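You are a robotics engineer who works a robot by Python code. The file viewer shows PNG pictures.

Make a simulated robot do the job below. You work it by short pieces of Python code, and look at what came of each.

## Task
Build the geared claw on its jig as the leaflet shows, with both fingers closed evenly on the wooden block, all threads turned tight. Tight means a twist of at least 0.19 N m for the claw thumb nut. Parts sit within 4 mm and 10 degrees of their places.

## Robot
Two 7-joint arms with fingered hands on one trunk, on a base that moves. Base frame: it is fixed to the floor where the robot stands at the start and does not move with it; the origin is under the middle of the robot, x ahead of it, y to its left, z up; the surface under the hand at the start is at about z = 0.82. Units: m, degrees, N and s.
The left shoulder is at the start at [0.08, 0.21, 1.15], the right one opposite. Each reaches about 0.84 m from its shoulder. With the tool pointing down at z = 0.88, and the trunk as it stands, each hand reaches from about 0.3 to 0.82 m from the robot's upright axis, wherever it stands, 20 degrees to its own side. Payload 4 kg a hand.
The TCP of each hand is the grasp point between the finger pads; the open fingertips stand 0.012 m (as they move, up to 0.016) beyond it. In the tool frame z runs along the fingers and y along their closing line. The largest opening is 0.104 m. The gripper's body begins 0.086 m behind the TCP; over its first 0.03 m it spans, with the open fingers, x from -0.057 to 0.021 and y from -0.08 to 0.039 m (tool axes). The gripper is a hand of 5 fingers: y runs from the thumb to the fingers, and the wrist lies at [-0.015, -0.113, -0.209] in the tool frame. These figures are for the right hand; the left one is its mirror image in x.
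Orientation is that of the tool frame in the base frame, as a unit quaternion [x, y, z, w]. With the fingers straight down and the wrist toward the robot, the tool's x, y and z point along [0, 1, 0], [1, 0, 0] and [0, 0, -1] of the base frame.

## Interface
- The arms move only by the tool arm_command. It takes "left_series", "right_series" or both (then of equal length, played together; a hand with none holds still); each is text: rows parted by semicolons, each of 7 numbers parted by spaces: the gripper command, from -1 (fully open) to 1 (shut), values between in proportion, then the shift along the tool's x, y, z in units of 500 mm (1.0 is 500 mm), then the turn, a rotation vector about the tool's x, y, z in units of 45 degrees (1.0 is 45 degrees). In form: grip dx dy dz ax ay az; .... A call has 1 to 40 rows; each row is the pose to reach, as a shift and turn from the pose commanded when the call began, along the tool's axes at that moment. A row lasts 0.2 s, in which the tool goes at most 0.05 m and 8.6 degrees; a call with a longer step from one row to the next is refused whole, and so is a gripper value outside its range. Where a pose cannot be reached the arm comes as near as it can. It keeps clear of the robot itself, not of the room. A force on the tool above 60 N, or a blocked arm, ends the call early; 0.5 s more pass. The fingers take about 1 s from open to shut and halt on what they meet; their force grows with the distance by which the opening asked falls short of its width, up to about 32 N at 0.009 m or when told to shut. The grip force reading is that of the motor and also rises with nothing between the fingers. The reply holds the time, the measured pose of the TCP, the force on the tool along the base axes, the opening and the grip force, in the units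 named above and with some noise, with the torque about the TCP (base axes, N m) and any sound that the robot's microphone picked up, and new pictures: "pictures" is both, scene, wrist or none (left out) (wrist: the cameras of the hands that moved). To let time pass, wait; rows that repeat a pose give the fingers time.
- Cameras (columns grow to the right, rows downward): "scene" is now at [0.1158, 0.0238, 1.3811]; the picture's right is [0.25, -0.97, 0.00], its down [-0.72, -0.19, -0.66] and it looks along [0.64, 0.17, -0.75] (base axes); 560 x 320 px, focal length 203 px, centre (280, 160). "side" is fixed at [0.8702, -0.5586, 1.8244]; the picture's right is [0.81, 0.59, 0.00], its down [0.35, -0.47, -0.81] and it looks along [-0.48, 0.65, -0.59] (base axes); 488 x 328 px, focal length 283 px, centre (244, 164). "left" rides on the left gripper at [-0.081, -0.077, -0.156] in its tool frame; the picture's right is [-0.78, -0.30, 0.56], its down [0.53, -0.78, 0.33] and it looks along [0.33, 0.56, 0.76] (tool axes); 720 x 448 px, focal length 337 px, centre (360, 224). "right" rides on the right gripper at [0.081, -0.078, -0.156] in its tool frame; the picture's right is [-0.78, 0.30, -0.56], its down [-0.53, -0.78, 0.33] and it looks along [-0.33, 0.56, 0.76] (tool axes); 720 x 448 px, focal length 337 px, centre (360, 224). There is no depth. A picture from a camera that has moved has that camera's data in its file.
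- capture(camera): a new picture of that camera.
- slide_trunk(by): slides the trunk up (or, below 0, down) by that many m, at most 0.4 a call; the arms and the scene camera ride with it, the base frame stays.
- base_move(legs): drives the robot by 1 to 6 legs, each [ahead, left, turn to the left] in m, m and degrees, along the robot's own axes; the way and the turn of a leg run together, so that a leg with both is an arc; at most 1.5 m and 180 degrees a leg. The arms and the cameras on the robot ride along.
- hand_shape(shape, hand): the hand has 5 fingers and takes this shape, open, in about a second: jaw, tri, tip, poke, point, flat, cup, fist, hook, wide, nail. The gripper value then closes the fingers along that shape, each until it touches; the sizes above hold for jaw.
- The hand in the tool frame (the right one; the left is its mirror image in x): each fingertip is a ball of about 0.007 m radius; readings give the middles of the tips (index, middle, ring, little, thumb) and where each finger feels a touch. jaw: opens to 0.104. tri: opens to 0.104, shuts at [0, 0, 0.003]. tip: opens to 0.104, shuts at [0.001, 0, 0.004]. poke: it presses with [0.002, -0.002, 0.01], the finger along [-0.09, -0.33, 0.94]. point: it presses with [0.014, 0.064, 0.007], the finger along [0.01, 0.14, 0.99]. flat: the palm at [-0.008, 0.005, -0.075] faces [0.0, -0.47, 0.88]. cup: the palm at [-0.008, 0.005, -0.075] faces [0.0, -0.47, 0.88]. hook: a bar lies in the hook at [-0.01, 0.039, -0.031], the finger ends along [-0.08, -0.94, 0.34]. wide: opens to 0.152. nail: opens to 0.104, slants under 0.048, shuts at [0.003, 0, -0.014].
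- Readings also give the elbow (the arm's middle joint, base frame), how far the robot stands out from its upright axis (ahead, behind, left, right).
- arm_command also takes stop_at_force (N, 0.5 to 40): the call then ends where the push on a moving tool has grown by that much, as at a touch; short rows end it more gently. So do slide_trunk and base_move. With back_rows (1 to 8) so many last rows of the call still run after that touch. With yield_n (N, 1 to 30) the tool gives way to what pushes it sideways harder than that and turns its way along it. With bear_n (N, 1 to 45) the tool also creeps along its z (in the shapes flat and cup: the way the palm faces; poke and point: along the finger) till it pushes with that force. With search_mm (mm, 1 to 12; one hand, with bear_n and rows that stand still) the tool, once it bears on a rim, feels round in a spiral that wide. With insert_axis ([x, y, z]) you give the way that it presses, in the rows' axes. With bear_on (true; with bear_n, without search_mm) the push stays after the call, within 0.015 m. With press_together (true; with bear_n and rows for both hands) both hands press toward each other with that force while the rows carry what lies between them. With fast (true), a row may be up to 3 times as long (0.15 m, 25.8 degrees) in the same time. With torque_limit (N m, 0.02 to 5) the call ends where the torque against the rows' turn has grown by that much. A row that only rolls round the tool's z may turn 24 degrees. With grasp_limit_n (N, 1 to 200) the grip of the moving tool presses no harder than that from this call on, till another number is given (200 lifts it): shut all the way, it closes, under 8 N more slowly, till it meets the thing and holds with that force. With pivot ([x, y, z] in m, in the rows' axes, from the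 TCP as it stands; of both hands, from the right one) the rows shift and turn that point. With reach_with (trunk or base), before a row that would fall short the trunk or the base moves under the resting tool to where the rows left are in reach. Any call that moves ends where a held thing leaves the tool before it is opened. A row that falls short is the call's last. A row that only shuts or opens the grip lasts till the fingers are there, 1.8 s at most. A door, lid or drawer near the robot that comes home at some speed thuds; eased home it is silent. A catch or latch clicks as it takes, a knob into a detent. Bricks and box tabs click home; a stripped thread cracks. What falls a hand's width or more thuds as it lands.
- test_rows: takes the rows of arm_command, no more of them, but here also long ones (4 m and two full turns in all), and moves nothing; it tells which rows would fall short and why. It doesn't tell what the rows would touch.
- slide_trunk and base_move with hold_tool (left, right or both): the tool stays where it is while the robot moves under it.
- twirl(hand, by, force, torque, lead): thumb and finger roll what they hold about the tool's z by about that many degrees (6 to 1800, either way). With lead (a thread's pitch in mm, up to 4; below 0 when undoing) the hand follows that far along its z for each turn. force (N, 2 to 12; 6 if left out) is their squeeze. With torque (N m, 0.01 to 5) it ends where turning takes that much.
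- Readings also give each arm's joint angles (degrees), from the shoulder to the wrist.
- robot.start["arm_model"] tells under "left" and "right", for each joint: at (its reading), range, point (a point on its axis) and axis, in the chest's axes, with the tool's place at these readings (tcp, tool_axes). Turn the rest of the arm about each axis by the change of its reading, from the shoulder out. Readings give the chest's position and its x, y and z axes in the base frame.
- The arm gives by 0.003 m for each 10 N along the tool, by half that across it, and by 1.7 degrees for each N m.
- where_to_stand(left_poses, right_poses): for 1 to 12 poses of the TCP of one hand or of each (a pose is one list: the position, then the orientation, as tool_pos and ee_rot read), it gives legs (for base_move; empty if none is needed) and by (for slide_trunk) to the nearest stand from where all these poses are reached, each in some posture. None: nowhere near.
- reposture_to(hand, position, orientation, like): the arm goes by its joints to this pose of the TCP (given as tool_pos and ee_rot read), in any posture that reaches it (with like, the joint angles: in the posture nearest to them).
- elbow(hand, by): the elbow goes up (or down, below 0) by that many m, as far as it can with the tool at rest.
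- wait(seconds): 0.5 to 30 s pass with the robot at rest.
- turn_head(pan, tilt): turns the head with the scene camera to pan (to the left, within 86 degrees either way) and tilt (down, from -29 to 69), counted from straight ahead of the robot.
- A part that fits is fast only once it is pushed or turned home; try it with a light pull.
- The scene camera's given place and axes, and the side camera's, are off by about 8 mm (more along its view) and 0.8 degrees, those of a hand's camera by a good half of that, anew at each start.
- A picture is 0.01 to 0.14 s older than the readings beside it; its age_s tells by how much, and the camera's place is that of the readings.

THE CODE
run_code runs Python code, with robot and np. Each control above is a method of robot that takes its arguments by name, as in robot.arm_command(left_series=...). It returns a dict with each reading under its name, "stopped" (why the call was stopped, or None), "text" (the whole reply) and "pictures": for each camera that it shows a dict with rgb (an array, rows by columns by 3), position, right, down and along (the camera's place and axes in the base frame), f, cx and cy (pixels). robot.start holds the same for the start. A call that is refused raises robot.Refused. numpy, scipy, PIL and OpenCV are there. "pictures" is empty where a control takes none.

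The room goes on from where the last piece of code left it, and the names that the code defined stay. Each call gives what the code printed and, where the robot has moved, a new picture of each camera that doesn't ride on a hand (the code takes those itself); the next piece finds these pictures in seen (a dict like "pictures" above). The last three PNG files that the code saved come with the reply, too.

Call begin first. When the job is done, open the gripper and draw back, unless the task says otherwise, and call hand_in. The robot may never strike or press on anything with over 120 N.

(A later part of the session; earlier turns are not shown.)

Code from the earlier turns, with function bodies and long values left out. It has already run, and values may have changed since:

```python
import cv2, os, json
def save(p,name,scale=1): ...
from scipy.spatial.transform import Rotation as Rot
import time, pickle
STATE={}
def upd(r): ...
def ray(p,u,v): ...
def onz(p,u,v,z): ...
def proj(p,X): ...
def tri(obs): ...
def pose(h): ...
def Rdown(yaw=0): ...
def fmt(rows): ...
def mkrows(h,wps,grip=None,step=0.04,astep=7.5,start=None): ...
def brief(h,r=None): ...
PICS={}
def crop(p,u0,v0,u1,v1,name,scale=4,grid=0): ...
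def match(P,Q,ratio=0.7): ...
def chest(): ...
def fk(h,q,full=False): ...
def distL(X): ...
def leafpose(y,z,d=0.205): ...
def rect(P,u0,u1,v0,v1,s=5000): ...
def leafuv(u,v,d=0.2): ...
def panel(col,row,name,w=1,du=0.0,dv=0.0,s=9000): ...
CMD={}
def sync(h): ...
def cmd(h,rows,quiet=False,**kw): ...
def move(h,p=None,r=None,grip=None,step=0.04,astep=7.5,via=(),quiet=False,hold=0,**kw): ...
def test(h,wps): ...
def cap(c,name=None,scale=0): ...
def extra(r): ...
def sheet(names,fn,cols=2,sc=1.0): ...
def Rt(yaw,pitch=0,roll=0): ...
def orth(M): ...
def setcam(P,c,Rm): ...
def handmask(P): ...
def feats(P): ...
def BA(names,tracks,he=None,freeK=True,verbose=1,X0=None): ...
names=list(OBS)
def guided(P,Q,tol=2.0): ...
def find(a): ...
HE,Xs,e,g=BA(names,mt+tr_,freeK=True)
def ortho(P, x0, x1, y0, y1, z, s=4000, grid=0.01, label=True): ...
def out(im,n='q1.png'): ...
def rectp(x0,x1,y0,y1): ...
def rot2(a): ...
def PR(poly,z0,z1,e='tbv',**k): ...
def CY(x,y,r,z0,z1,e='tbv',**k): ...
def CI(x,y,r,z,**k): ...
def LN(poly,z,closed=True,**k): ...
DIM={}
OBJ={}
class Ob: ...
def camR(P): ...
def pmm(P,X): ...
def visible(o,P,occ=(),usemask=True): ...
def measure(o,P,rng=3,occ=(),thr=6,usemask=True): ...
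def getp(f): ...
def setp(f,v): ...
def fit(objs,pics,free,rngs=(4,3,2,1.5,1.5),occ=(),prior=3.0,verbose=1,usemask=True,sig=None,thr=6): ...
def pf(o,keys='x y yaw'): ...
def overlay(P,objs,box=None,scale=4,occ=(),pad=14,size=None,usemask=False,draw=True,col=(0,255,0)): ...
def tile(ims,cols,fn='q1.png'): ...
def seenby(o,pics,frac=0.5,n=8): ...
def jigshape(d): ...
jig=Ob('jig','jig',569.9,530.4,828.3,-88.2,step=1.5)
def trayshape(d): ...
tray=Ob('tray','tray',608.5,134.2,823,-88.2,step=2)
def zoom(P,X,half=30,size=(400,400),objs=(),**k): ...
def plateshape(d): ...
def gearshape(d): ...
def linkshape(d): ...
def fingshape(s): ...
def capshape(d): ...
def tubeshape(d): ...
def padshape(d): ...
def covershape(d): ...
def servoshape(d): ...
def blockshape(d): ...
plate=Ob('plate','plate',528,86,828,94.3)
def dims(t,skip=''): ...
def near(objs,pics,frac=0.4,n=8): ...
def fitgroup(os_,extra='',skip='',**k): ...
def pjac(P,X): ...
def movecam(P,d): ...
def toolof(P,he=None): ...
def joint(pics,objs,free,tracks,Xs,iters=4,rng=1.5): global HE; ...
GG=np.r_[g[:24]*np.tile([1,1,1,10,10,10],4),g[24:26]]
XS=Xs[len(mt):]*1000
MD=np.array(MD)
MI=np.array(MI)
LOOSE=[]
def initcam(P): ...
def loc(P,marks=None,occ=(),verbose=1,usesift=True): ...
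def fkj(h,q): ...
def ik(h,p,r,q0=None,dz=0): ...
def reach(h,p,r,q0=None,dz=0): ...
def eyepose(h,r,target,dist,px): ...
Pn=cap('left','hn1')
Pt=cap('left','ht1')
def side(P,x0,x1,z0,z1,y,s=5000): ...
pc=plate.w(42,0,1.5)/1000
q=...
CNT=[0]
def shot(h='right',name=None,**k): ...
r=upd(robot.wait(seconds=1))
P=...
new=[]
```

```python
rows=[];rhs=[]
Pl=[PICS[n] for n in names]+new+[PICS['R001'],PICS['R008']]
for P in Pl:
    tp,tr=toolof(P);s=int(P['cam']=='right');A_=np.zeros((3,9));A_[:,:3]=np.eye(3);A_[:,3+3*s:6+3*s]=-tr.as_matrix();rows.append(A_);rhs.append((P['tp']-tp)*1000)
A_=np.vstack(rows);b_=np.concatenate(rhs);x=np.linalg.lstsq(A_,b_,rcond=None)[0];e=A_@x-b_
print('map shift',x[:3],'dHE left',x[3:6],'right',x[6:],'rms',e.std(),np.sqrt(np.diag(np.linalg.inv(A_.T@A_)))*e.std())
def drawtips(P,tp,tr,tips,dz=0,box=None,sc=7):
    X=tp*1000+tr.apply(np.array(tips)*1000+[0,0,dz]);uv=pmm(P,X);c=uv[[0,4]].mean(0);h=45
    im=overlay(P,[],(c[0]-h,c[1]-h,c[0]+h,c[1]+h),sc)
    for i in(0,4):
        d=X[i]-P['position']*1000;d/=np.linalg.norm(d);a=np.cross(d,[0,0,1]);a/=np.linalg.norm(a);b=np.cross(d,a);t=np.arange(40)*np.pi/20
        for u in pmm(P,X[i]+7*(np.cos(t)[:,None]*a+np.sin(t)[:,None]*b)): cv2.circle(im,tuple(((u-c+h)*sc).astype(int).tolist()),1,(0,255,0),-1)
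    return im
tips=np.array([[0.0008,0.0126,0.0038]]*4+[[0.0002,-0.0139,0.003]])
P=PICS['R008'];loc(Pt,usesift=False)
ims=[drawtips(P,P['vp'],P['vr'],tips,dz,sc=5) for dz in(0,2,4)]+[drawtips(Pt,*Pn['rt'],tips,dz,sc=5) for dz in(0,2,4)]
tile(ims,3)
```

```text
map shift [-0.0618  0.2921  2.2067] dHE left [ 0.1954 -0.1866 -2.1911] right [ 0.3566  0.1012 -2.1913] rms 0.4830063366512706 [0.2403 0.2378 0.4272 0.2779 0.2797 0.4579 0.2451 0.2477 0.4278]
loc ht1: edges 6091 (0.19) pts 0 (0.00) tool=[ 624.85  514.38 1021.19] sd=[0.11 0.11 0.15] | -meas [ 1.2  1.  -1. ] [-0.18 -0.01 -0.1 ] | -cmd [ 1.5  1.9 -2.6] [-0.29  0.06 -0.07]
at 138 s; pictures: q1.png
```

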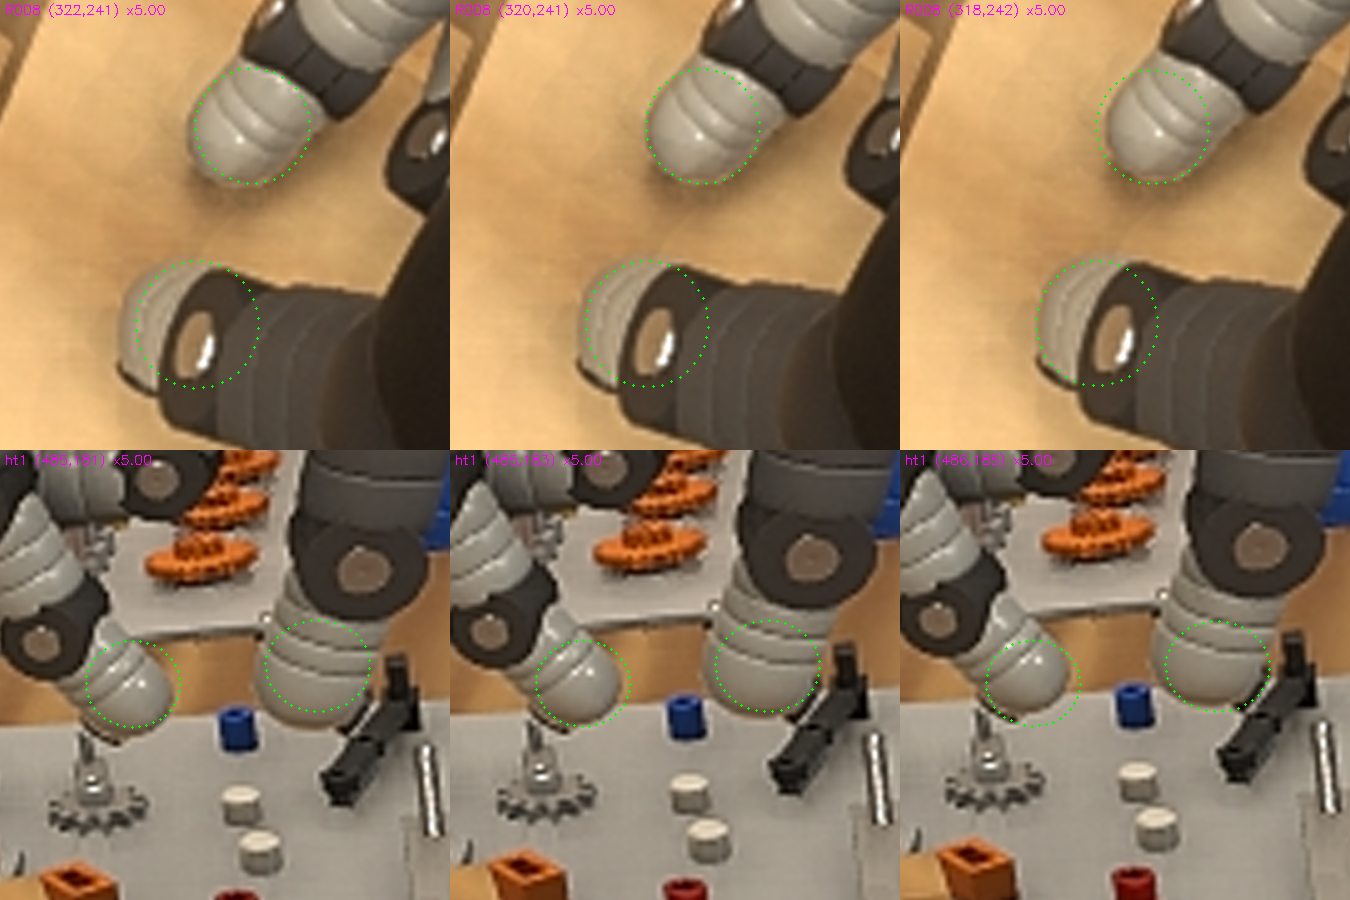

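```python
sh=x[:3].copy()
for o in OBJ.values():
    for k,v in zip('xyz',sh): o.v[k]+=v
XS+=sh
for P in PICS.values():
    if P['name'] in names or 'vp' in P:
        P['position']=P['position']+sh/1000
HE={'left':(HE['left'][0]+x[3:6]/1000,HE['left'][1]),'right':(HE['right'][0]+x[6:]/1000,HE['right'][1])}
for P in PICS.values():
    if 'vp' in P: P['vp'],P['vr']=toolof(P)
print(jig,tray,plate,sep='\n')
def savestate():
    pickle.dump(dict(HE=HE,XS=XS,MD=MD,MI=MI,DIM=DIM,OBJ={k:(o.typ,o.v) for k,o in OBJ.items()},GG=GG),open('state.pkl','wb'))
savestate()
upd(robot.hand_shape(shape='tri',hand='right'))
move('right',(0.53,0.13,0.93),Rdown(20),grip=-0.45,hold=2);print(STATE['right_fingertips'])
pc=plate.w(38,0,1.5)/1000
wps=[((0.53,0.13,0.92),Rdown(y)) for y in(60,120,184.5)]+[(pc+[0,0,0.004],Rdown(184.5))]
print(test('right',wps))
q=STATE['right_joint angles']
for p,r_ in wps:
    a=ik('right',p,r_,q);q=a[0];print(a)
```

```text
Traceback (most recent call last):
  File "code38", line 7, in <module>
    if P['name'] in names or 'vp' in P:
       ~^^^^^^^^
KeyError: 'name'
at 138 s; pictures: none, as the robot has not moved
```

```python
print(list(PICS)[:3])
for n,P in PICS.items():
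    if n in names or 'vp' in P:
        P['position']=P['position']+sh/1000
HE={'left':(HE['left'][0]+x[3:6]/1000,HE['left'][1]),'right':(HE['right'][0]+x[6:]/1000,HE['right'][1])}
for P in PICS.values():
    if 'vp' in P: P['vp'],P['vr']=toolof(P)
print(jig,tray,plate,sep='\n')
def savestate():
    pickle.dump(dict(HE=HE,XS=XS,MD=MD,MI=MI,DIM=DIM,OBJ={k:(o.typ,o.v) for k,o in OBJ.items()},GG=GG),open('state.pkl','wb'))
savestate()
upd(robot.hand_shape(shape='tri',hand='right'))
move('right',(0.53,0.13,0.93),Rdown(20),grip=-0.45,hold=2);print(STATE['right_fingertips'])
P=shot()
pc=plate.w(38,0,1.5)/1000
wps=[((0.53,0.13,0.92),Rdown(y)) for y in(60,120,184.5)]+[(pc+[0,0,0.004],Rdown(184.5))]
print(test('right',wps))
q=STATE['right_joint angles']
for p,r_ in wps:
    a=ik('right',p,r_,q);q=a[0];print(a)
```

```text
['a1', 'a2', 'b1']
jig x=569.86 y=530.76 z=828.89 yaw=-88.20 rx=0.00 ry=0.00
tray x=607.03 y=134.02 z=825.08 yaw=-88.22 rx=0.00 ry=0.00
plate x=527.60 y=85.56 z=833.10 yaw=94.54 rx=0.00 ry=0.00
R t=140 p=[0.5294 0.1277 0.9297] yaw=20.2 z=[-0.01   0.002 -1.   ] F=[-0.9, 0.6, 0.6] T=[0.0, -0.01, 0.02] op=0.0748 gf=0.0
[[0.009, 0.0454, 0.004], [-0.0093, 0.0443, 0.0036], [-0.0253, -0.0073, -0.0547], [-0.0363, -0.0084, -0.0609], [-0.0009, -0.0447, 0.0032]]
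loc R017: edges 4057 (0.18) pts 424 (0.17) tool=[529.48 128.39 929.78] sd=[0.04 0.06 0.09] | -meas [0.1 0.7 0.1] [ 0.07 -0.05 -0.02] | -cmd [-0.5 -1.6 -0.2] [0.21 0.55 0.19]
every row is in reach
right fingertips at the last pose, as now bent (base frame): [[0.479, 0.111, 0.835], [0.479, 0.129, 0.835], [0.529, 0.149, 0.894], [0.529, 0.16, 0.9], [0.568, 0.127, 0.836]]
(array([ 73.3,  58.8, -83.8,  97.4,  83.9, -71.1, -42.9]), np.float64(1.8584238722625947e-07), np.float64(0.0), np.float64(33.68533754920446), array([ 0.2138, -0.0893,  1.0717]))
(array([  51.5,   75.3,  -90.8,   71. ,  112.6,  -91.8, -101.5]), np.float64(1.9384867041839894e-07), np.float64(0.0006355024435049681), np.float64(23.242358290860196), array([ 0.3247, -0.0798,  1.1532]))
(array([  31.1,   86.5, -106.9,   63.2,  111. , -106.6, -153.2]), np.float64(5.333574160271498e-07), np.float64(0.0006490128718181664), np.float64(8.371919514996833), array([ 0.4072, -0.0124,  1.2165]))
(array([  30.3,   75.7, -107.7,   57. ,  101.8, -101.7, -157. ]), np.float64(4.7130280539686437e-07), np.float64(0.0006191901766914481), np.float64(13.334549701190468), array([ 0.4033, -0.0048,  1.1611]))
at 140 s; pictures: scene, side
```

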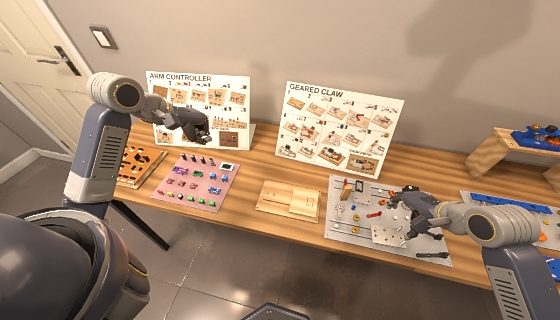

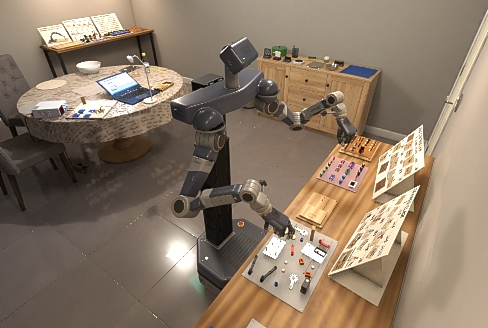

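```python
move('right',pc*[1,1,0]+[0,0,0.92],Rdown(100),via=[(None,Rdown(60))])
move('right',pc*[1,1,0]+[0,0,0.90],Rdown(184.54),hold=1)
print(STATE['right_joint angles'])
P=shot()
out(overlay(P,[plate],(0,0,720,448),2))
```

```text
R t=143 p=[0.5232 0.1238 0.9202] yaw=100.2 z=[-0.008 -0.001 -1.   ] F=[0.2, -0.3, 0.4] T=[0.01, 0.03, 0.0] op=0.0749 gf=0.0
R t=146 p=[0.5249 0.1243 0.9006] yaw=-175.1 z=[-0.008 -0.003 -1.   ] F=[-0.2, 0.0, 0.8] T=[0.02, 0.0, -0.04] op=0.0749 gf=0.1
[33.6, 81.7, -103.9, 64.3, 104.7, -107.5, -153.2]
loc R018: edges 1538 (0.22) pts 0 (0.00) tool=[524.48 123.84 900.62] sd=[0.08 0.05 0.07] | -meas [-0.4 -0.5  0. ] [ 0.11  0.06 -0.07] | -cmd [-0.1  0.4  0.6] [-0.07  0.54  0.33]
at 146 s; pictures: scene, side, q1.png
```

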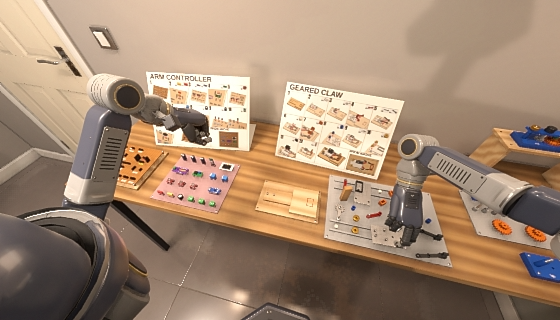

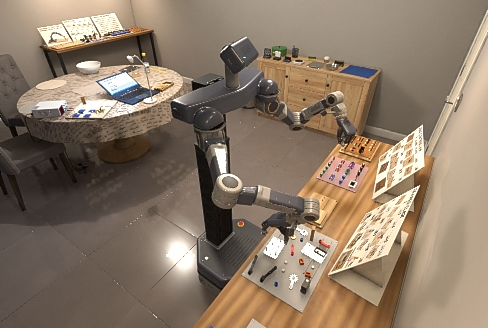

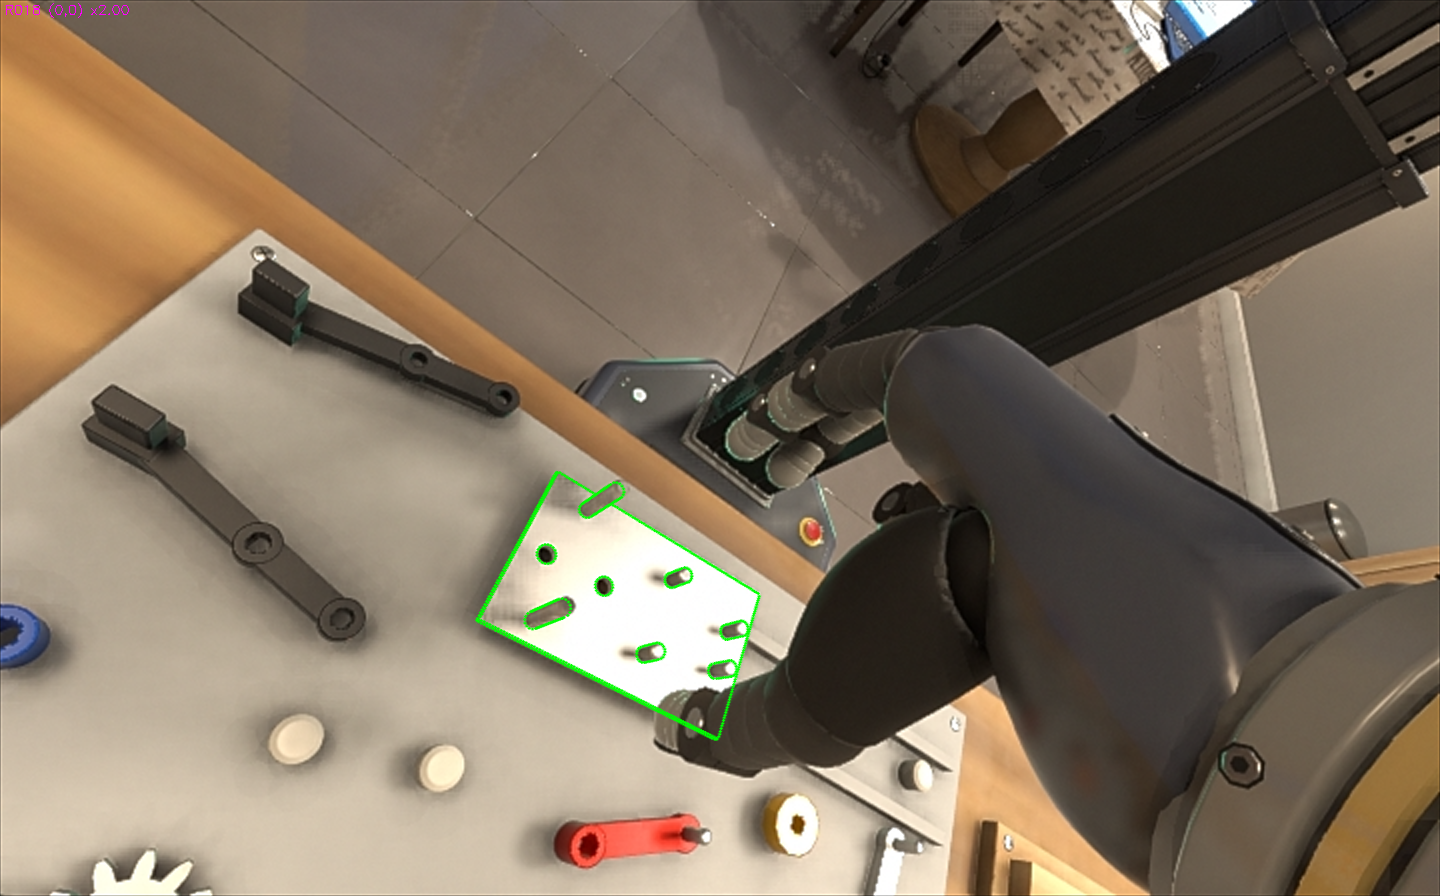

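```python
DIM['plate'].update(t=4,sh=29,ph=14.6);plate.v['z']-=1
def G(op): return float(np.clip(1-2*op/104.0,-1,1))
LAST={}
def shot(h='right',name=None,**k):
    CNT[0]+=1;P=cap(h,name or '%s%03d'%(h[0].upper(),CNT[0]));loc(P,**k);LAST[h]=P
    if len(PICS)>150:
        for n in list(PICS)[40:-60]: 
            for key in('fl','de','kp'): PICS[n].pop(key,None)
    return P
def corr(P,p,r,h='right',**k):
    """move so that the seen tool pose becomes p (mm), r"""
    cp,cr=CMD[h];return move(h,cp+np.array(p)/1000-P['vp'],r*P['vr'].inv()*cr,**{'hold':1,'quiet':True,**k})
def servo(p,r,tol=0.5,n=4,h='right',P=None,lk={},**k):
    p=np.array(p,float)
    if P is None: P=shot(h,verbose=0,**lk)
    for i in range(n):
        e=P['vp']*1000-p;a=np.degrees((P['vr']*r.inv()).as_rotvec())
        if np.abs(e).max()<tol and np.abs(a).max()<0.4: break
        res=corr(P,p,r,h,**k);P=shot(h,verbose=0,**lk)
        if res.get('stopped'): break
    print('servo',i,'err',np.round(P['vp']*1000-p,2),np.round(np.degrees((P['vr']*r.inv()).as_rotvec()),2),'F',STATE[h+'_force']);return P
rg_=Rdown(184.54);pg=plate.w(38,0,0)
P=servo([pg[0],pg[1],858],rg_,tol=1,P=P)
P=servo([pg[0],pg[1],843],rg_,tol=0.8,P=P,step=0.004,stop_at_force=3)
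P=servo([pg[0],pg[1],838.8],rg_,tol=0.6,P=P,step=0.001,stop_at_force=3)
out(overlay(P,[plate],(100,130,500,448),3.5))
```

```text
servo 2 err [ 0.34  0.47 -0.4 ] [-0.05  0.03  0.18] F [0.6, -0.4, 0.3]
servo 3 err [ 0.57  0.21 -0.48] [ 0.27 -0.16 -0.22] F [-0.1, -0.2, 0.6]
servo 1 err [ 0.08  0.33 -0.59] [ 0.28 -0.08 -0.22] F [0.1, -0.3, 1.2]
at 152 s; pictures: scene, side, q1.png
```

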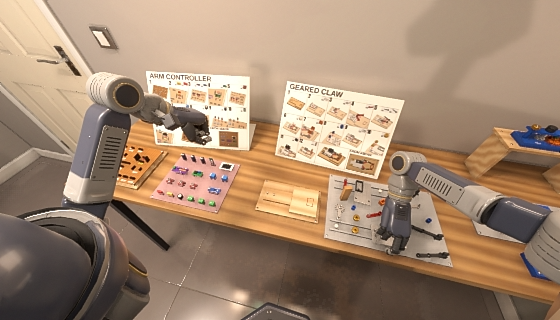

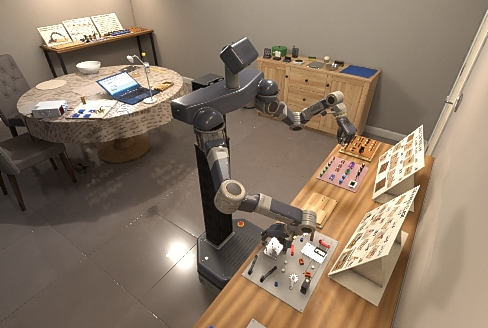

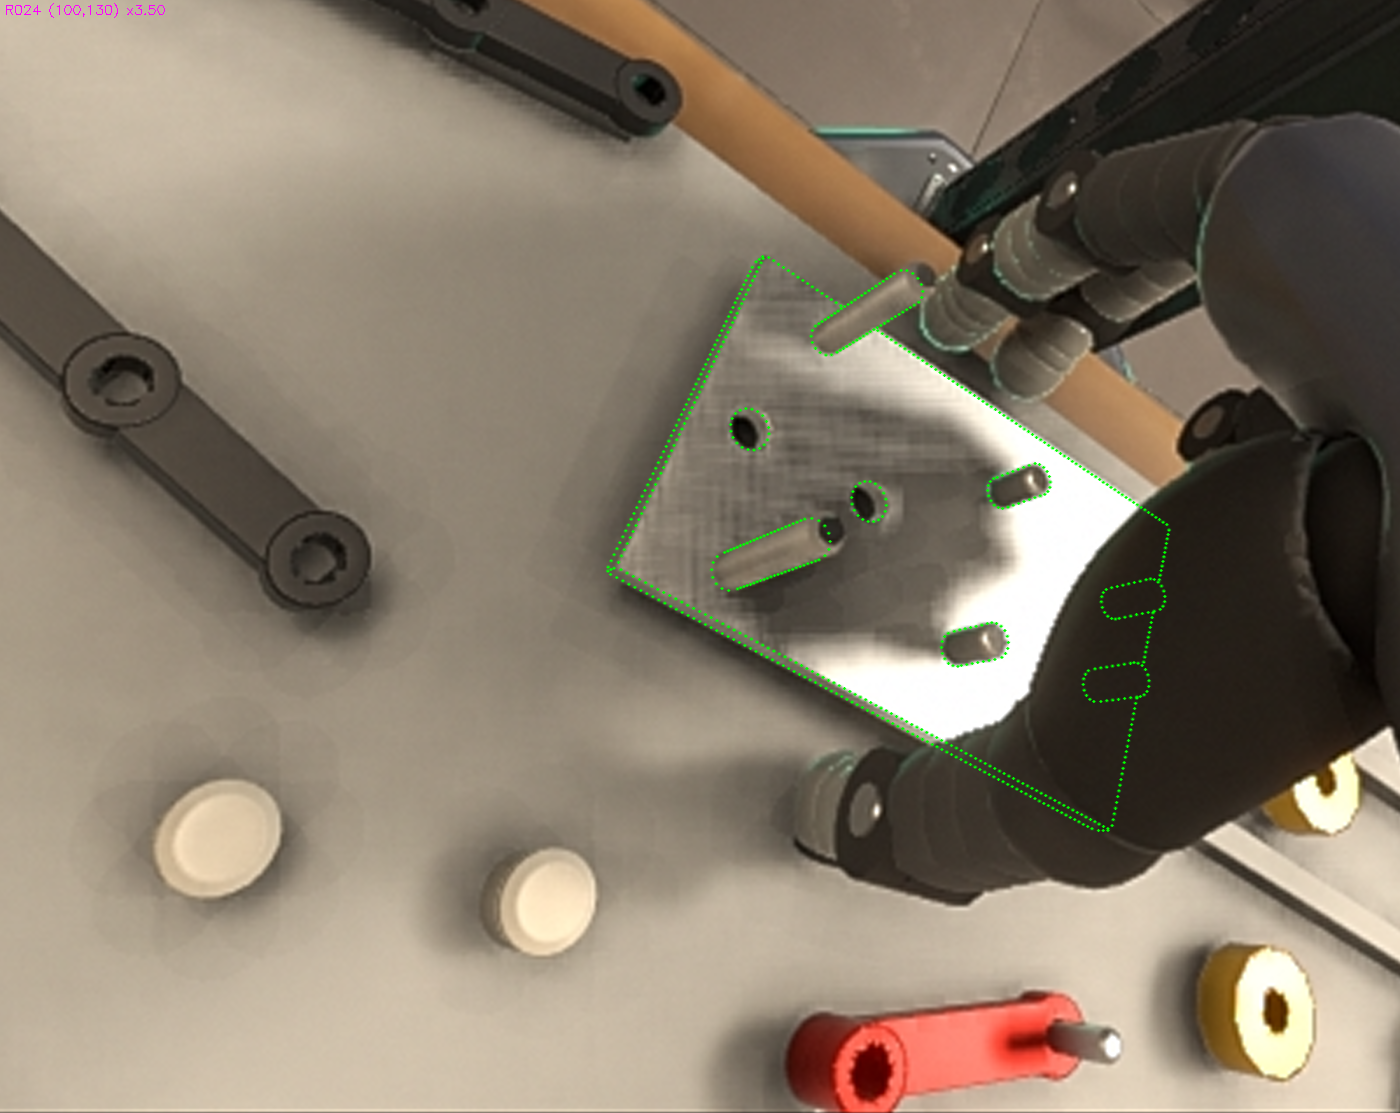

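```python
LOOSE.remove(plate)
DIM['plate']['sh']=31.5
def tipsmm(h='right'): return np.round(np.array(STATE[h+'_fingertips'])[[0,1,4]]*1000,1).tolist()
def touches(r): return [l for l in r['text'].split('\n') if 'touch' in l or 'sound' in l or 'heard' in l]
r=move('right',grip=G(62),hold=1);
r=move('right',grip=1,hold=2,grasp_limit_n=12);extra(r);print(tipsmm(),touches(r))
P=shot(occ=[plate]);fit([plate],[P],pf(plate,'x y yaw'));print(plate)
def grab(o,P):
    t,Rm=o.T();o.held=(P['vr'].inv().apply(t-P['vp']*1000),P['vr'].inv()*Rot.from_matrix(Rm))
    z=o.held[1].apply([0,0,1]);xx=o.held[1].apply([1,0,0])
    print('in hand',np.round(o.held[0],2),'x-axis angle %.2f'%np.degrees(np.arctan2(xx[1],xx[0])),'tilt',np.round(np.degrees(z[:2]),2))
def setT(o,t,r):
    z=r.apply([0,0,1]);ax=np.cross([0,0,1],z);s=np.linalg.norm(ax);rv=ax/max(s,1e-12)*np.arctan2(s,z[2]);yw=(Rot.from_rotvec(rv).inv()*r).as_rotvec()[2]
    o.v.update(x=t[0],y=t[1],z=t[2],yaw=np.degrees(yw),rx=np.degrees(rv[0]),ry=np.degrees(rv[1]))
def carry(o,P): setT(o,P['vp']*1000+P['vr'].apply(o.held[0]),P['vr']*o.held[1])
grab(plate,P)
r=move('right',CMD['right'][0]+[0,0,0.012],step=0.004,hold=2);print(tipsmm(),touches(r))
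P=shot(occ=[plate]);carry(plate,P);print(plate)
im1=overlay(P,[plate],size=(780,640))
fit([plate],[P],pf(plate,'x y z yaw rx ry'),sig=dict(z=0.5));grab(plate,P)
tile([im1,overlay(P,[plate],size=(780,640))],2)
```

```text
R t=153 p=[0.523  0.1238 0.8374] yaw=-175.5 z=[ 0.001  0.004 -1.   ] F=[-0.2, 0.4, 1.2] T=[-0.01, 0.04, 0.0] op=0.0625 gf=0.0
R t=156 p=[0.5229 0.1239 0.8375] yaw=-175.5 z=[ 0.003  0.006 -1.   ] F=[-0.2, -0.2, 4.9] T=[-0.01, 0.11, -0.01] op=0.0542 gf=12.4
right joints allow a turn about the tool's z of: [140.0, -20.0]
[[7.9, 34.6, 3.9], [-7.5, 34.5, 3.4], [0.8, -35.3, 3.4]] ['right_touch: [[0.0095, 0.0298, 0.0039], [-0.0097, 0.0311, 0.0073], -, -, [0.0006, -0.0302, 0.0032]]']
loc R025: edges 699 (0.20) pts 0 (0.00) tool=[524.5  124.   838.16] sd=[0.03 0.05 0.06] | -meas [1.6 0.1 0.7] [-0.06  0.13 -0.16] | -cmd [-0.2  1.4  0.6] [ 0.29  0.39 -0.18]
n=319 med=0.31 | plate.x=527.93(0.06) plate.y=85.05(0.05) plate.yaw=94.62(0.13)
plate x=527.93 y=85.05 z=832.10 yaw=94.62 rx=0.00 ry=0.00
in hand [39.12 -0.49  5.87] x-axis angle 179.67 tilt [-0.27 -0.04]
R t=157 p=[0.5238 0.123  0.848 ] yaw=-175.5 z=[ 0.004  0.004 -1.   ] F=[-0.5, 0.5, -0.4] T=[0.01, -0.03, -0.01] op=0.0546 gf=12.2
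[[7.9, 34.6, 3.9], [-7.5, 34.5, 3.4], [0.8, -35.3, 3.4]] ['right_touch: [[0.0085, 0.0289, 0.0042], [-0.0087, 0.0305, 0.0043], -, -, [0.0004, -0.0311, 0.0032]]']
loc R026: edges 745 (0.19) pts 0 (0.00) tool=[523.25 123.18 848.49] sd=[0.04 0.06 0.06] | -meas [-0.6  0.2  0.5] [-0.02  0.11 -0.12] | -cmd [-1.4  0.6 -1.1] [ 0.26  0.29 -0.14]
plate x=526.71 y=84.23 z=842.46 yaw=94.66 rx=-0.03 ry=-0.10
n=351 med=0.21 | plate.x=527.15(0.16) plate.y=84.51(0.10) plate.z=842.64(0.31) plate.yaw=94.47(0.13) plate.rx=1.97(0.28) plate.ry=-0.88(0.27)
in hand [38.88 -0.95  5.7 ] x-axis angle 179.85 tilt [1.67 0.89]
at 157 s; pictures: scene, side, q1.png
```

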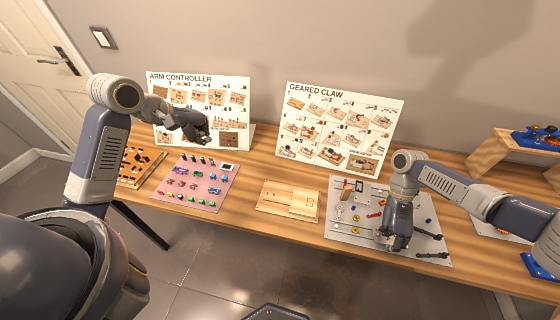

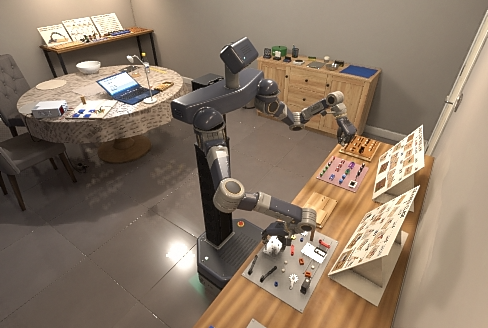

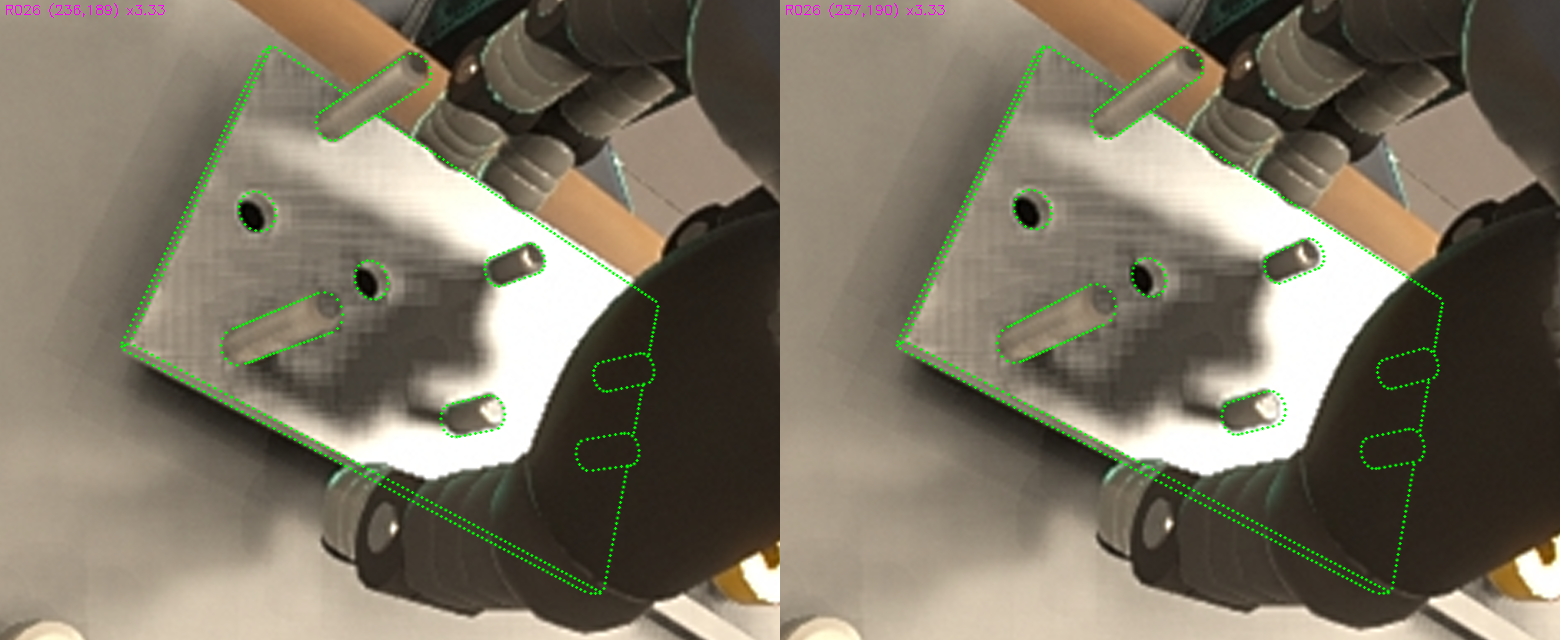

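```python
move('right',(0.524,0.123,0.91),step=0.015,quiet=True)
move('right',(0.524,0.123,0.92),Rdown(90),astep=5,quiet=True)
move('right',(0.524,0.14,0.93),Rdown(1.8),astep=5)
pj=jig.w(38,0,0)/1000
move('right',(pj[0],pj[1],0.885),via=[((0.54,0.36,0.93),None)],step=0.025,hold=1)
print(STATE['right_joint angles'],touches(r))
for yaw,pitch,roll in((-60,0,-25),(-75,0,-25),(-45,0,-25),(-60,0,-10),(-90,0,-10),(-100,10,-20)):
    r_=Rot.from_euler('x',roll,degrees=True)*Rt(yaw,pitch)
    p,c,d=eyepose('left',r_,(0.571,0.50,0.845),0.25,(560,170));print(yaw,pitch,roll,p,c,d,reach('left',p,r_),p+r_.apply([0.015,-0.113,-0.209]))
print(pose('right')[0]+pose('right')[1].apply(HE['right'][0]))
```

```text
R t=166 p=[0.5241 0.14   0.93  ] yaw=2.1 z=[-0.003  0.003 -1.   ] F=[0.0, -0.4, -1.3] T=[-0.03, 0.02, -0.01] op=0.0538 gf=11.8
R t=170 p=[0.5683 0.4946 0.8833] yaw=2.2 z=[-0.004  0.001 -1.   ] F=[-0.3, -0.1, -1.1] T=[0.01, 0.02, -0.01] op=0.0538 gf=11.5
[-6.9, 66.0, -89.4, 76.0, 29.5, -80.4, 86.0] ['right_touch: [[0.0085, 0.0289, 0.0042], [-0.0087, 0.0305, 0.0043], -, -, [0.0004, -0.0311, 0.0032]]']
-60 0 -25 [0.6651 0.6    0.8659] [0.5546 0.698  0.9968] [ 0.0658 -0.7918 -0.6072] 37 [0.6216 0.7838 1.0108]
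-75 0 -25 [0.683  0.5754 0.8774] [0.5849 0.6983 0.9967] [-0.0558 -0.793  -0.6066] 24 [0.6683 0.7662 1.019 ]
-45 0 -25 [0.6407 0.6195 0.8568] [0.5253 0.6905 1.0002] [ 0.1829 -0.7622 -0.621 ] 43 [0.5714 0.7899 1.0079]
-60 0 -10 [0.6651 0.5912 0.8911] [0.5546 0.6519 1.0429] [ 0.0658 -0.6077 -0.7914] 44 [0.6216 0.7312 1.0786]
-90 0 -10 [0.6934 0.5341 0.9011] [0.6144 0.6448 1.0441] [-0.1736 -0.5793 -0.7964] 28 [0.7084 0.6816 1.0873]
-100 10 -20 [0.6974 0.5308 0.8935] [0.6389 0.695  0.9859] [-0.2715 -0.7802 -0.5636] -1 [0.7378 0.7286 1.0197]
[0.4818 0.5815 1.0442]
at 170 s; pictures: scene, side
```

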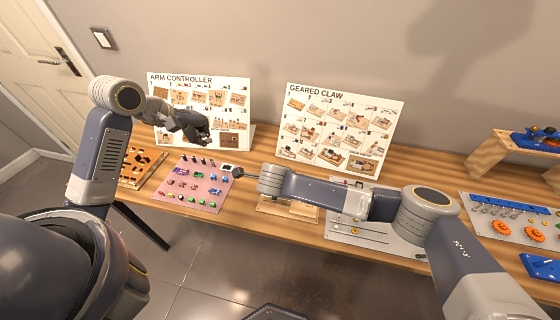

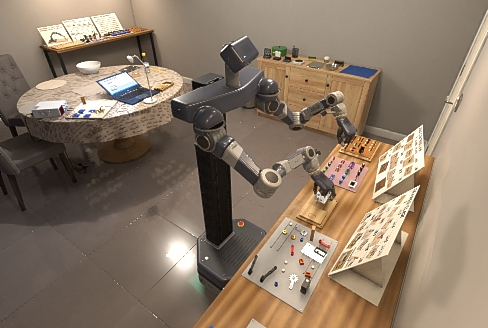

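```python
FB=np.array([[x,y,z] for x in(-0.028,0.058) for y in(-0.052,0.041) for z in(-0.129,-0.012)])
def eyeinfo(yaw,pitch,roll,target,dist,px):
    r_=Rot.from_euler('x',roll,degrees=True)*Rt(yaw,pitch);p,c,d=eyepose('left',r_,target,dist,px);B=p+r_.apply(FB)
    print((yaw,pitch,roll),'tcp',np.round(p,3),'cam',np.round(c,3),'d',np.round(d,2),'reach',reach('left',p,r_),'box',np.round(B.min(0),3),np.round(B.max(0),3),'leaf %.3f'%distL(B).min());return p,r_
for a in((-60,0,-25),(-60,0,-40),(-70,0,-45),(-60,-15,-45),(-80,-15,-45)):
    eyeinfo(*a,(0.571,0.49,0.85),0.26,(560,270))
```

```text
(-60, 0, -25) tcp [0.659 0.551 0.923] cam [0.549 0.649 1.054] d [ 0.09 -0.61 -0.79] reach 41 box [0.609 0.512 0.903] [0.73  0.673 1.061] leaf 0.098
(-60, 0, -40) tcp [0.659 0.568 0.905] cam [0.549 0.697 1.006] d [ 0.09 -0.8  -0.6 ] reach 31 box [0.609 0.538 0.866] [0.73  0.708 1.036] leaf 0.090
(-70, 0, -45) tcp [0.662 0.562 0.909] cam [0.559 0.712 0.985] d [ 0.04 -0.85 -0.52] reach 22 box [0.618 0.536 0.869] [0.731 0.702 1.034] leaf 0.094
(-60, -15, -45) tcp [0.671 0.552 0.906] cam [0.583 0.674 1.034] d [-0.04 -0.71 -0.71] reach 31 box [0.623 0.517 0.874] [0.758 0.681 1.041] leaf 0.075
(-80, -15, -45) tcp [0.667 0.528 0.93 ] cam [0.582 0.671 1.037] d [-0.04 -0.7  -0.72] reach 26 box [0.631 0.495 0.908] [0.736 0.644 1.065] leaf 0.098
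at 170 s; pictures: none, as the robot has not moved
```

```python
EYE1=eyeinfo(-62,0,-35,(0.571,0.49,0.85),0.29,(545,195))
move('left',EYE1[0]+[0,0,0.08],EYE1[1],quiet=True)
move('left',EYE1[0],EYE1[1],step=0.02,hold=1)
P=shot(occ=[plate]);carry(plate,P);Q=shot('left',occ=[plate])
tile([overlay(P,[plate],(0,0,720,448),1.1),overlay(Q,[plate],(0,0,720,448),1.1)],2,'q1.png')
fit([plate],[P,Q],pf(plate,'x y z yaw rx ry'));grab(plate,P)
tile([overlay(P,[plate],size=(780,640)),overlay(Q,[plate],size=(780,640))],2,'q2.png')
```

```text
(-62, 0, -35) tcp [0.654 0.616 0.888] cam [0.545 0.738 0.997] d [ 0.09 -0.86 -0.51] reach 28 box [0.605 0.583 0.855] [0.725 0.75  1.022] leaf 0.089
L t=174 p=[0.6565 0.6164 0.8851] yaw=-57.2 z=[ 0.001 -0.572 -0.82 ] F=[-0.1, -0.9, 0.3] T=[0.01, -0.02, 0.03] op=0.0001 gf=0.0
loc R027: edges 640 (0.11) pts 861 (0.15) tool=[569.49 494.25 883.4 ] sd=[0.04 0.05 0.09] | -meas [ 1.1 -0.1 -0.1] [-0.01 -0.06  0.03] | -cmd [-1.6  1.5 -1.6] [0.07 0.18 0.42]
loc L028: edges 3093 (0.27) pts 105 (0.33) tool=[655.86 615.89 885.52] sd=[0.06 0.11 0.11] | -meas [-0.6 -0.5  0.4] [0.02 0.06 0.12] | -cmd [ 1.6 -0.2 -2.1] [ 0.14 -0.02  0.05]
n=978 med=0.24 | plate.x=567.16(0.04) plate.y=532.35(0.04) plate.z=875.16(0.06) plate.yaw=-86.85(0.05) plate.rx=-3.31(0.07) plate.ry=0.17(0.11)
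in hand [38.15 -0.83  8.29] x-axis angle 179.07 tilt [3.37 0.12]
at 174 s; pictures: scene, side, q1.png, q2.png
```

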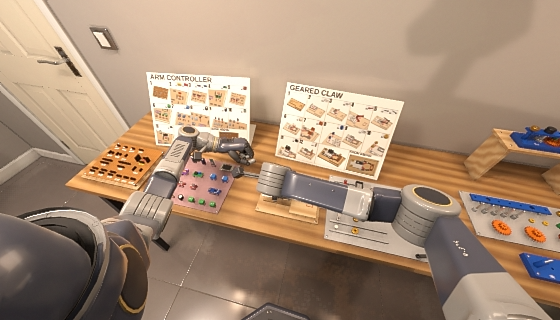

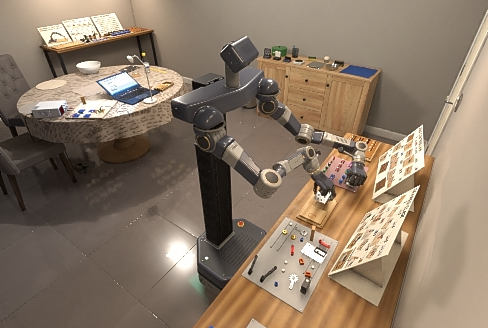

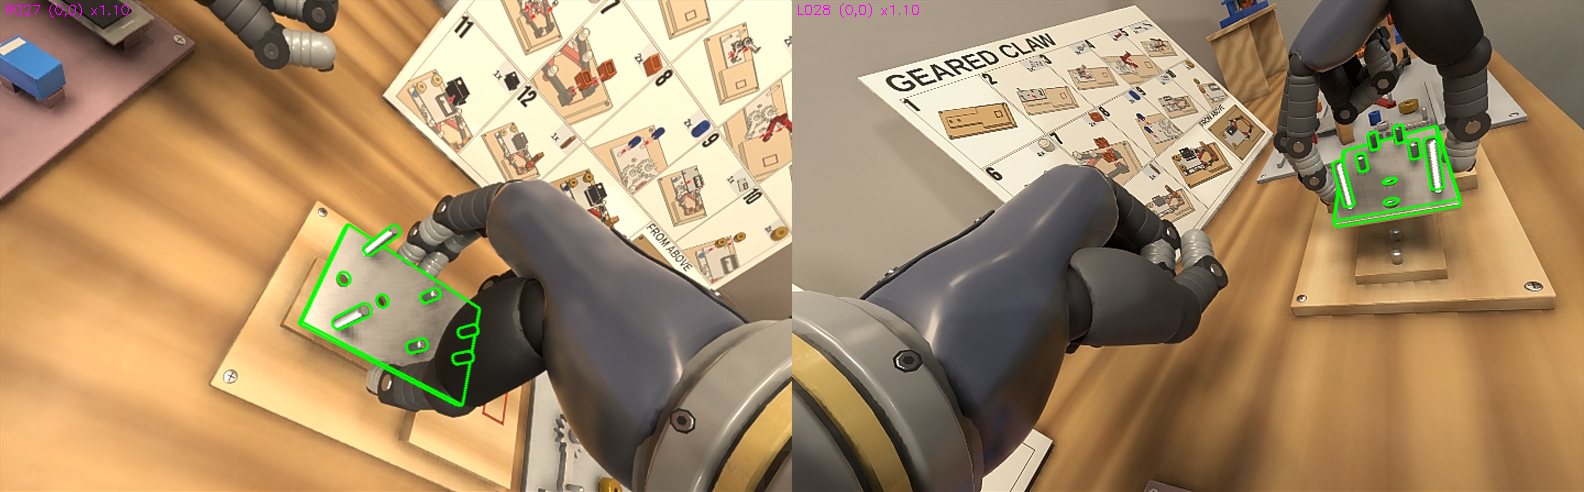

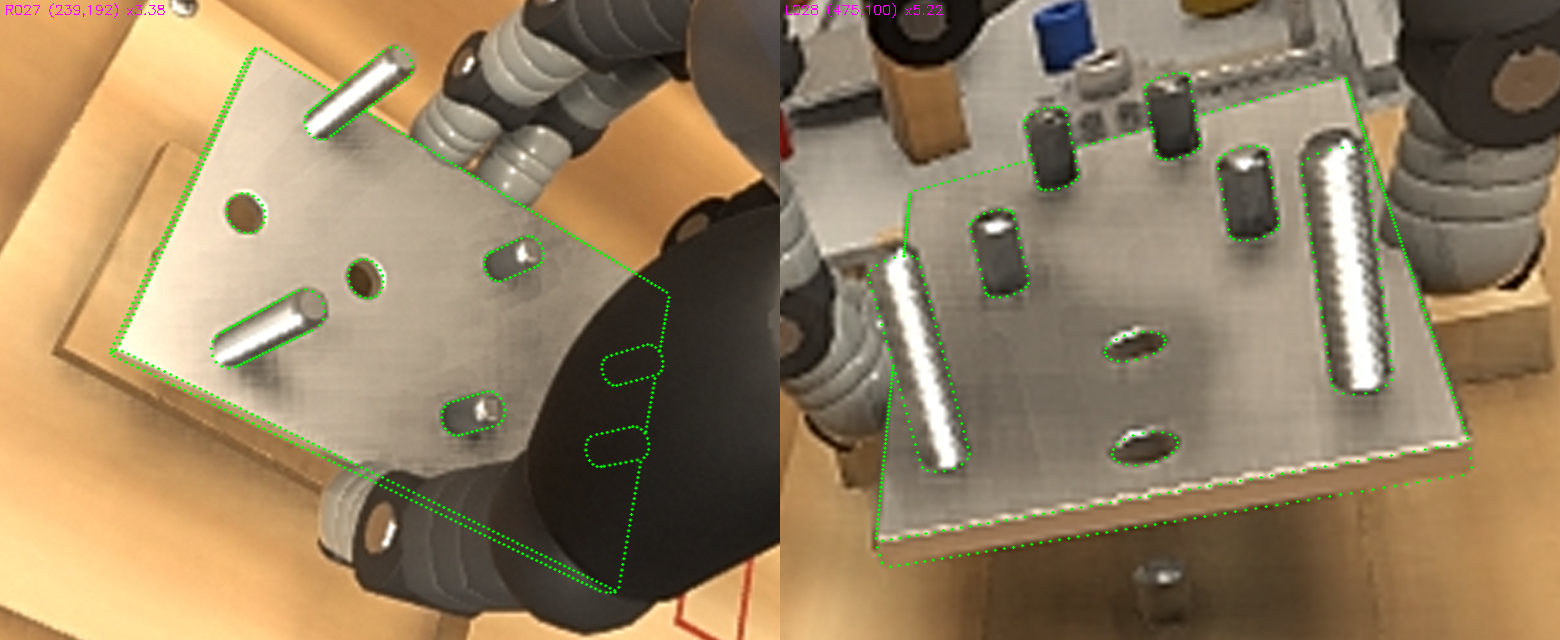

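```python
def Rz(a): return Rot.from_euler('z',a,degrees=True)
JM=[jig]   # landmarks at the jig
def look(o,keys='x y z yaw rx ry',left=True,rngs=(4,3,2,1.5),v=0,**k):
    P=shot(occ=[o],verbose=v,marks=JM+[tray]);carry(o,P);pics=[P]
    if left: pics.append(shot('left',occ=[o],verbose=v,marks=JM))
    LAST['fit']=fit([o],pics,pf(o,keys),rngs=rngs,occ=JM,verbose=v,**k)
    t,Rm=o.T();o.held=(P['vr'].inv().apply(t-P['vp']*1000),P['vr'].inv()*Rot.from_matrix(Rm))
    return pics
def perr(o,t,r):
    a,Rm=o.T();return a-t,np.degrees((Rot.from_matrix(Rm)*r.inv()).as_rotvec())
def handfor(o,t,r):
    hr=r*o.held[1].inv();return np.array(t)-hr.apply(o.held[0]),hr
def pservo(o,t,r,tol=0.4,atol=0.5,n=5,pics=None,lk={},ztol=None,**k):
    t=np.array(t,float)
    if pics is None: pics=look(o,**lk)
    for i in range(n+1):
        e,a=perr(o,t,r);print('  err',np.round(e,2),np.round(a,2),'F',STATE['right_force'],'fit',LAST['fit'] and (LAST['fit'][0],round(LAST['fit'][1],2)))
        if i==n or (np.abs(e[:2]).max()<tol and abs(e[2])<(ztol or 2*tol) and np.abs(a).max()<atol): break
        res=corr(pics[0],*handfor(o,t,r),**k);pics=look(o,**lk)
        if res.get('stopped'): break
    return pics
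def show(pics,objs,fn='q1.png',pad=14,size=(780,640),**k): tile([overlay(P,objs,size=size,pad=pad,occ=JM,**k) for P in pics],len(pics),fn)
tj=jig.w(0,0,DIM['jig']['zn']);rj=Rz(jig.v['yaw']);print(tj)
pics=pservo(plate,tj+[0,0,18],rj,tol=0.8,atol=0.7,pics=[P,Q],step=0.01) if LAST.setdefault('fit',(0,0)) else None
pics=pservo(plate,tj+[0,0,10],rj,tol=0.4,pics=pics,step=0.004)
show(pics,[plate,jig],pad=-40)
print(plate.held[0])
```

```text
[569.8555 530.7623 837.6845]
  err [-2.7   1.59 19.48] [-3.31  0.21  1.35] F [0.0, 0.1, -1.1] fit (0, 0)
  err [ 0.33 -1.18  0.71] [-0.43  0.14 -0.72] F [0.1, -0.2, -1.1] fit (979, np.float64(0.26))
  err [-0.32  0.01 -0.01] [ 0.1  -0.16 -0.23] F [-0.8, 0.1, -0.5] fit (980, np.float64(0.26))
  err [-0.32  0.01  7.99] [ 0.1  -0.16 -0.23] F [-0.8, 0.1, -0.5] fit (980, np.float64(0.26))
  err [-1.03  0.57  0.87] [ 0.1  -0.18 -0.18] F [0.4, -0.3, -1.1] fit (1012, np.float64(0.22))
  err [ 0.98 -0.27 -0.49] [-0.06  0.27  0.38] F [-0.5, -1.0, -1.4] fit (1001, np.float64(0.22))
  err [-0.63  0.   -0.24] [ 0.04 -0.08 -0.13] F [-0.7, -0.1, 0.4] fit (1003, np.float64(0.23))
  err [0.47 0.91 1.34] [ 0.93  0.08 -0.08] F [-0.5, 0.5, -0.4] fit (1001, np.float64(0.21))
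  err [ 0.31 -0.39 -0.12] [0.05 0.03 0.27] F [-0.2, 0.2, -0.5] fit (969, np.float64(0.22))
[38.5057 -0.5829  8.0121]
at 179 s; pictures: scene, side, q1.png
```

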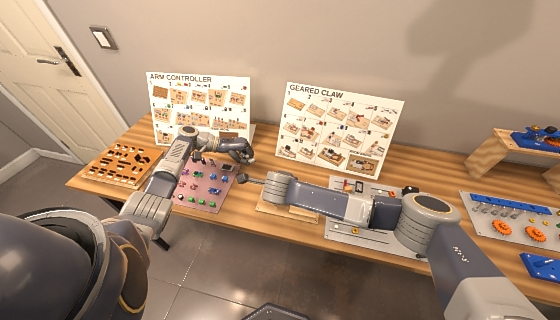

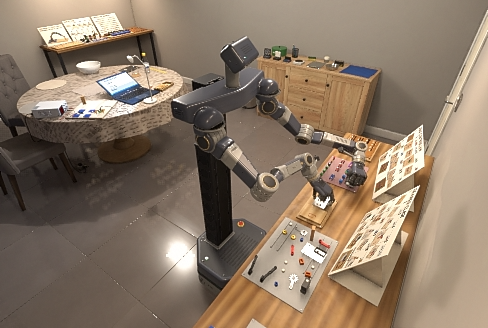

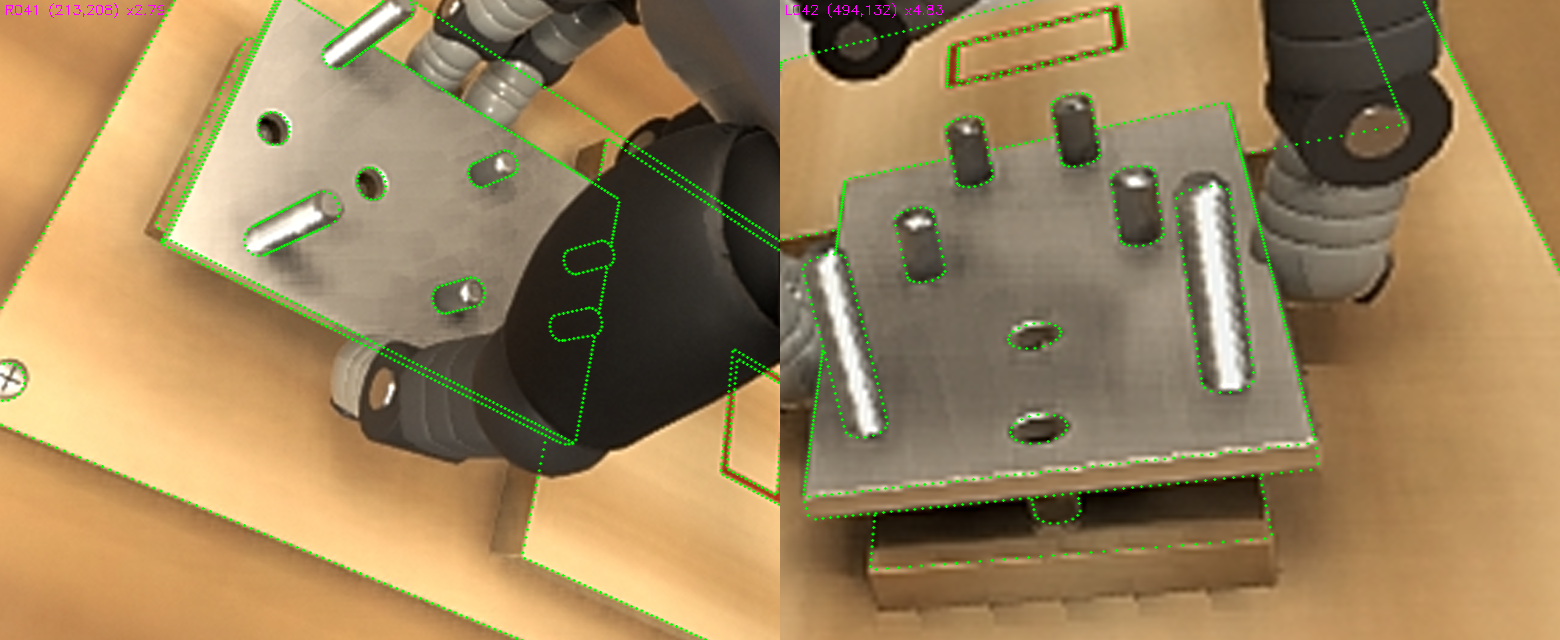

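```python
def descend(o,t,r,zs,pics,gain=0.5,force=3,lk={},step=0.001):
    """lower o to heights zs over t, correcting sideways as it goes"""
    for z in zs:
        a,Rm=o.T();e=a-t;cur=Rot.from_matrix(Rm);rr=Rot.from_rotvec((r*cur.inv()).as_rotvec()*gain)*cur
        tt=np.array([a[0]-gain*e[0],a[1]-gain*e[1],t[2]+z])
        res=corr(pics[0],*handfor(o,tt,rr),step=step,stop_at_force=force);pics=look(o,**lk)
        e,an=perr(o,t,r);print('  z',z,'err',np.round(e,2),np.round(an,2),'F',STATE['right_force'],'T',STATE['right_ft_torque'],[l for l in res['text'].split('\n') if 'sound' in l or 'hear' in l])
        if res.get('stopped'): break
    return pics
pics=descend(plate,tj,rj,(7.5,5.5,3.5,1.5),pics)
show(pics,[plate],pad=20)
```

```text
z 7.5 err [ 0.2  -0.1   7.79] [0.03 0.14 0.19] F [0.5, 0.6, 0.0] T [-0.01, 0.01, 0.01] []
  z 5.5 err [-0.05 -0.18  4.8 ] [0.19 0.09 0.15] F [0.3, 0.3, -1.0] T [-0.02, -0.04, 0.0] []
  z 3.5 err [0.13 0.15 4.52] [-0.1   0.21  0.24] F [-0.7, 0.3, -1.0] T [-0.01, 0.03, 0.0] []
  z 1.5 err [ 0.38 -0.51  0.28] [-0.31  0.17 -0.3 ] F [-0.6, -0.1, -0.9] T [-0.03, 0.02, 0.01] []
at 183 s; pictures: scene, side, q1.png
```

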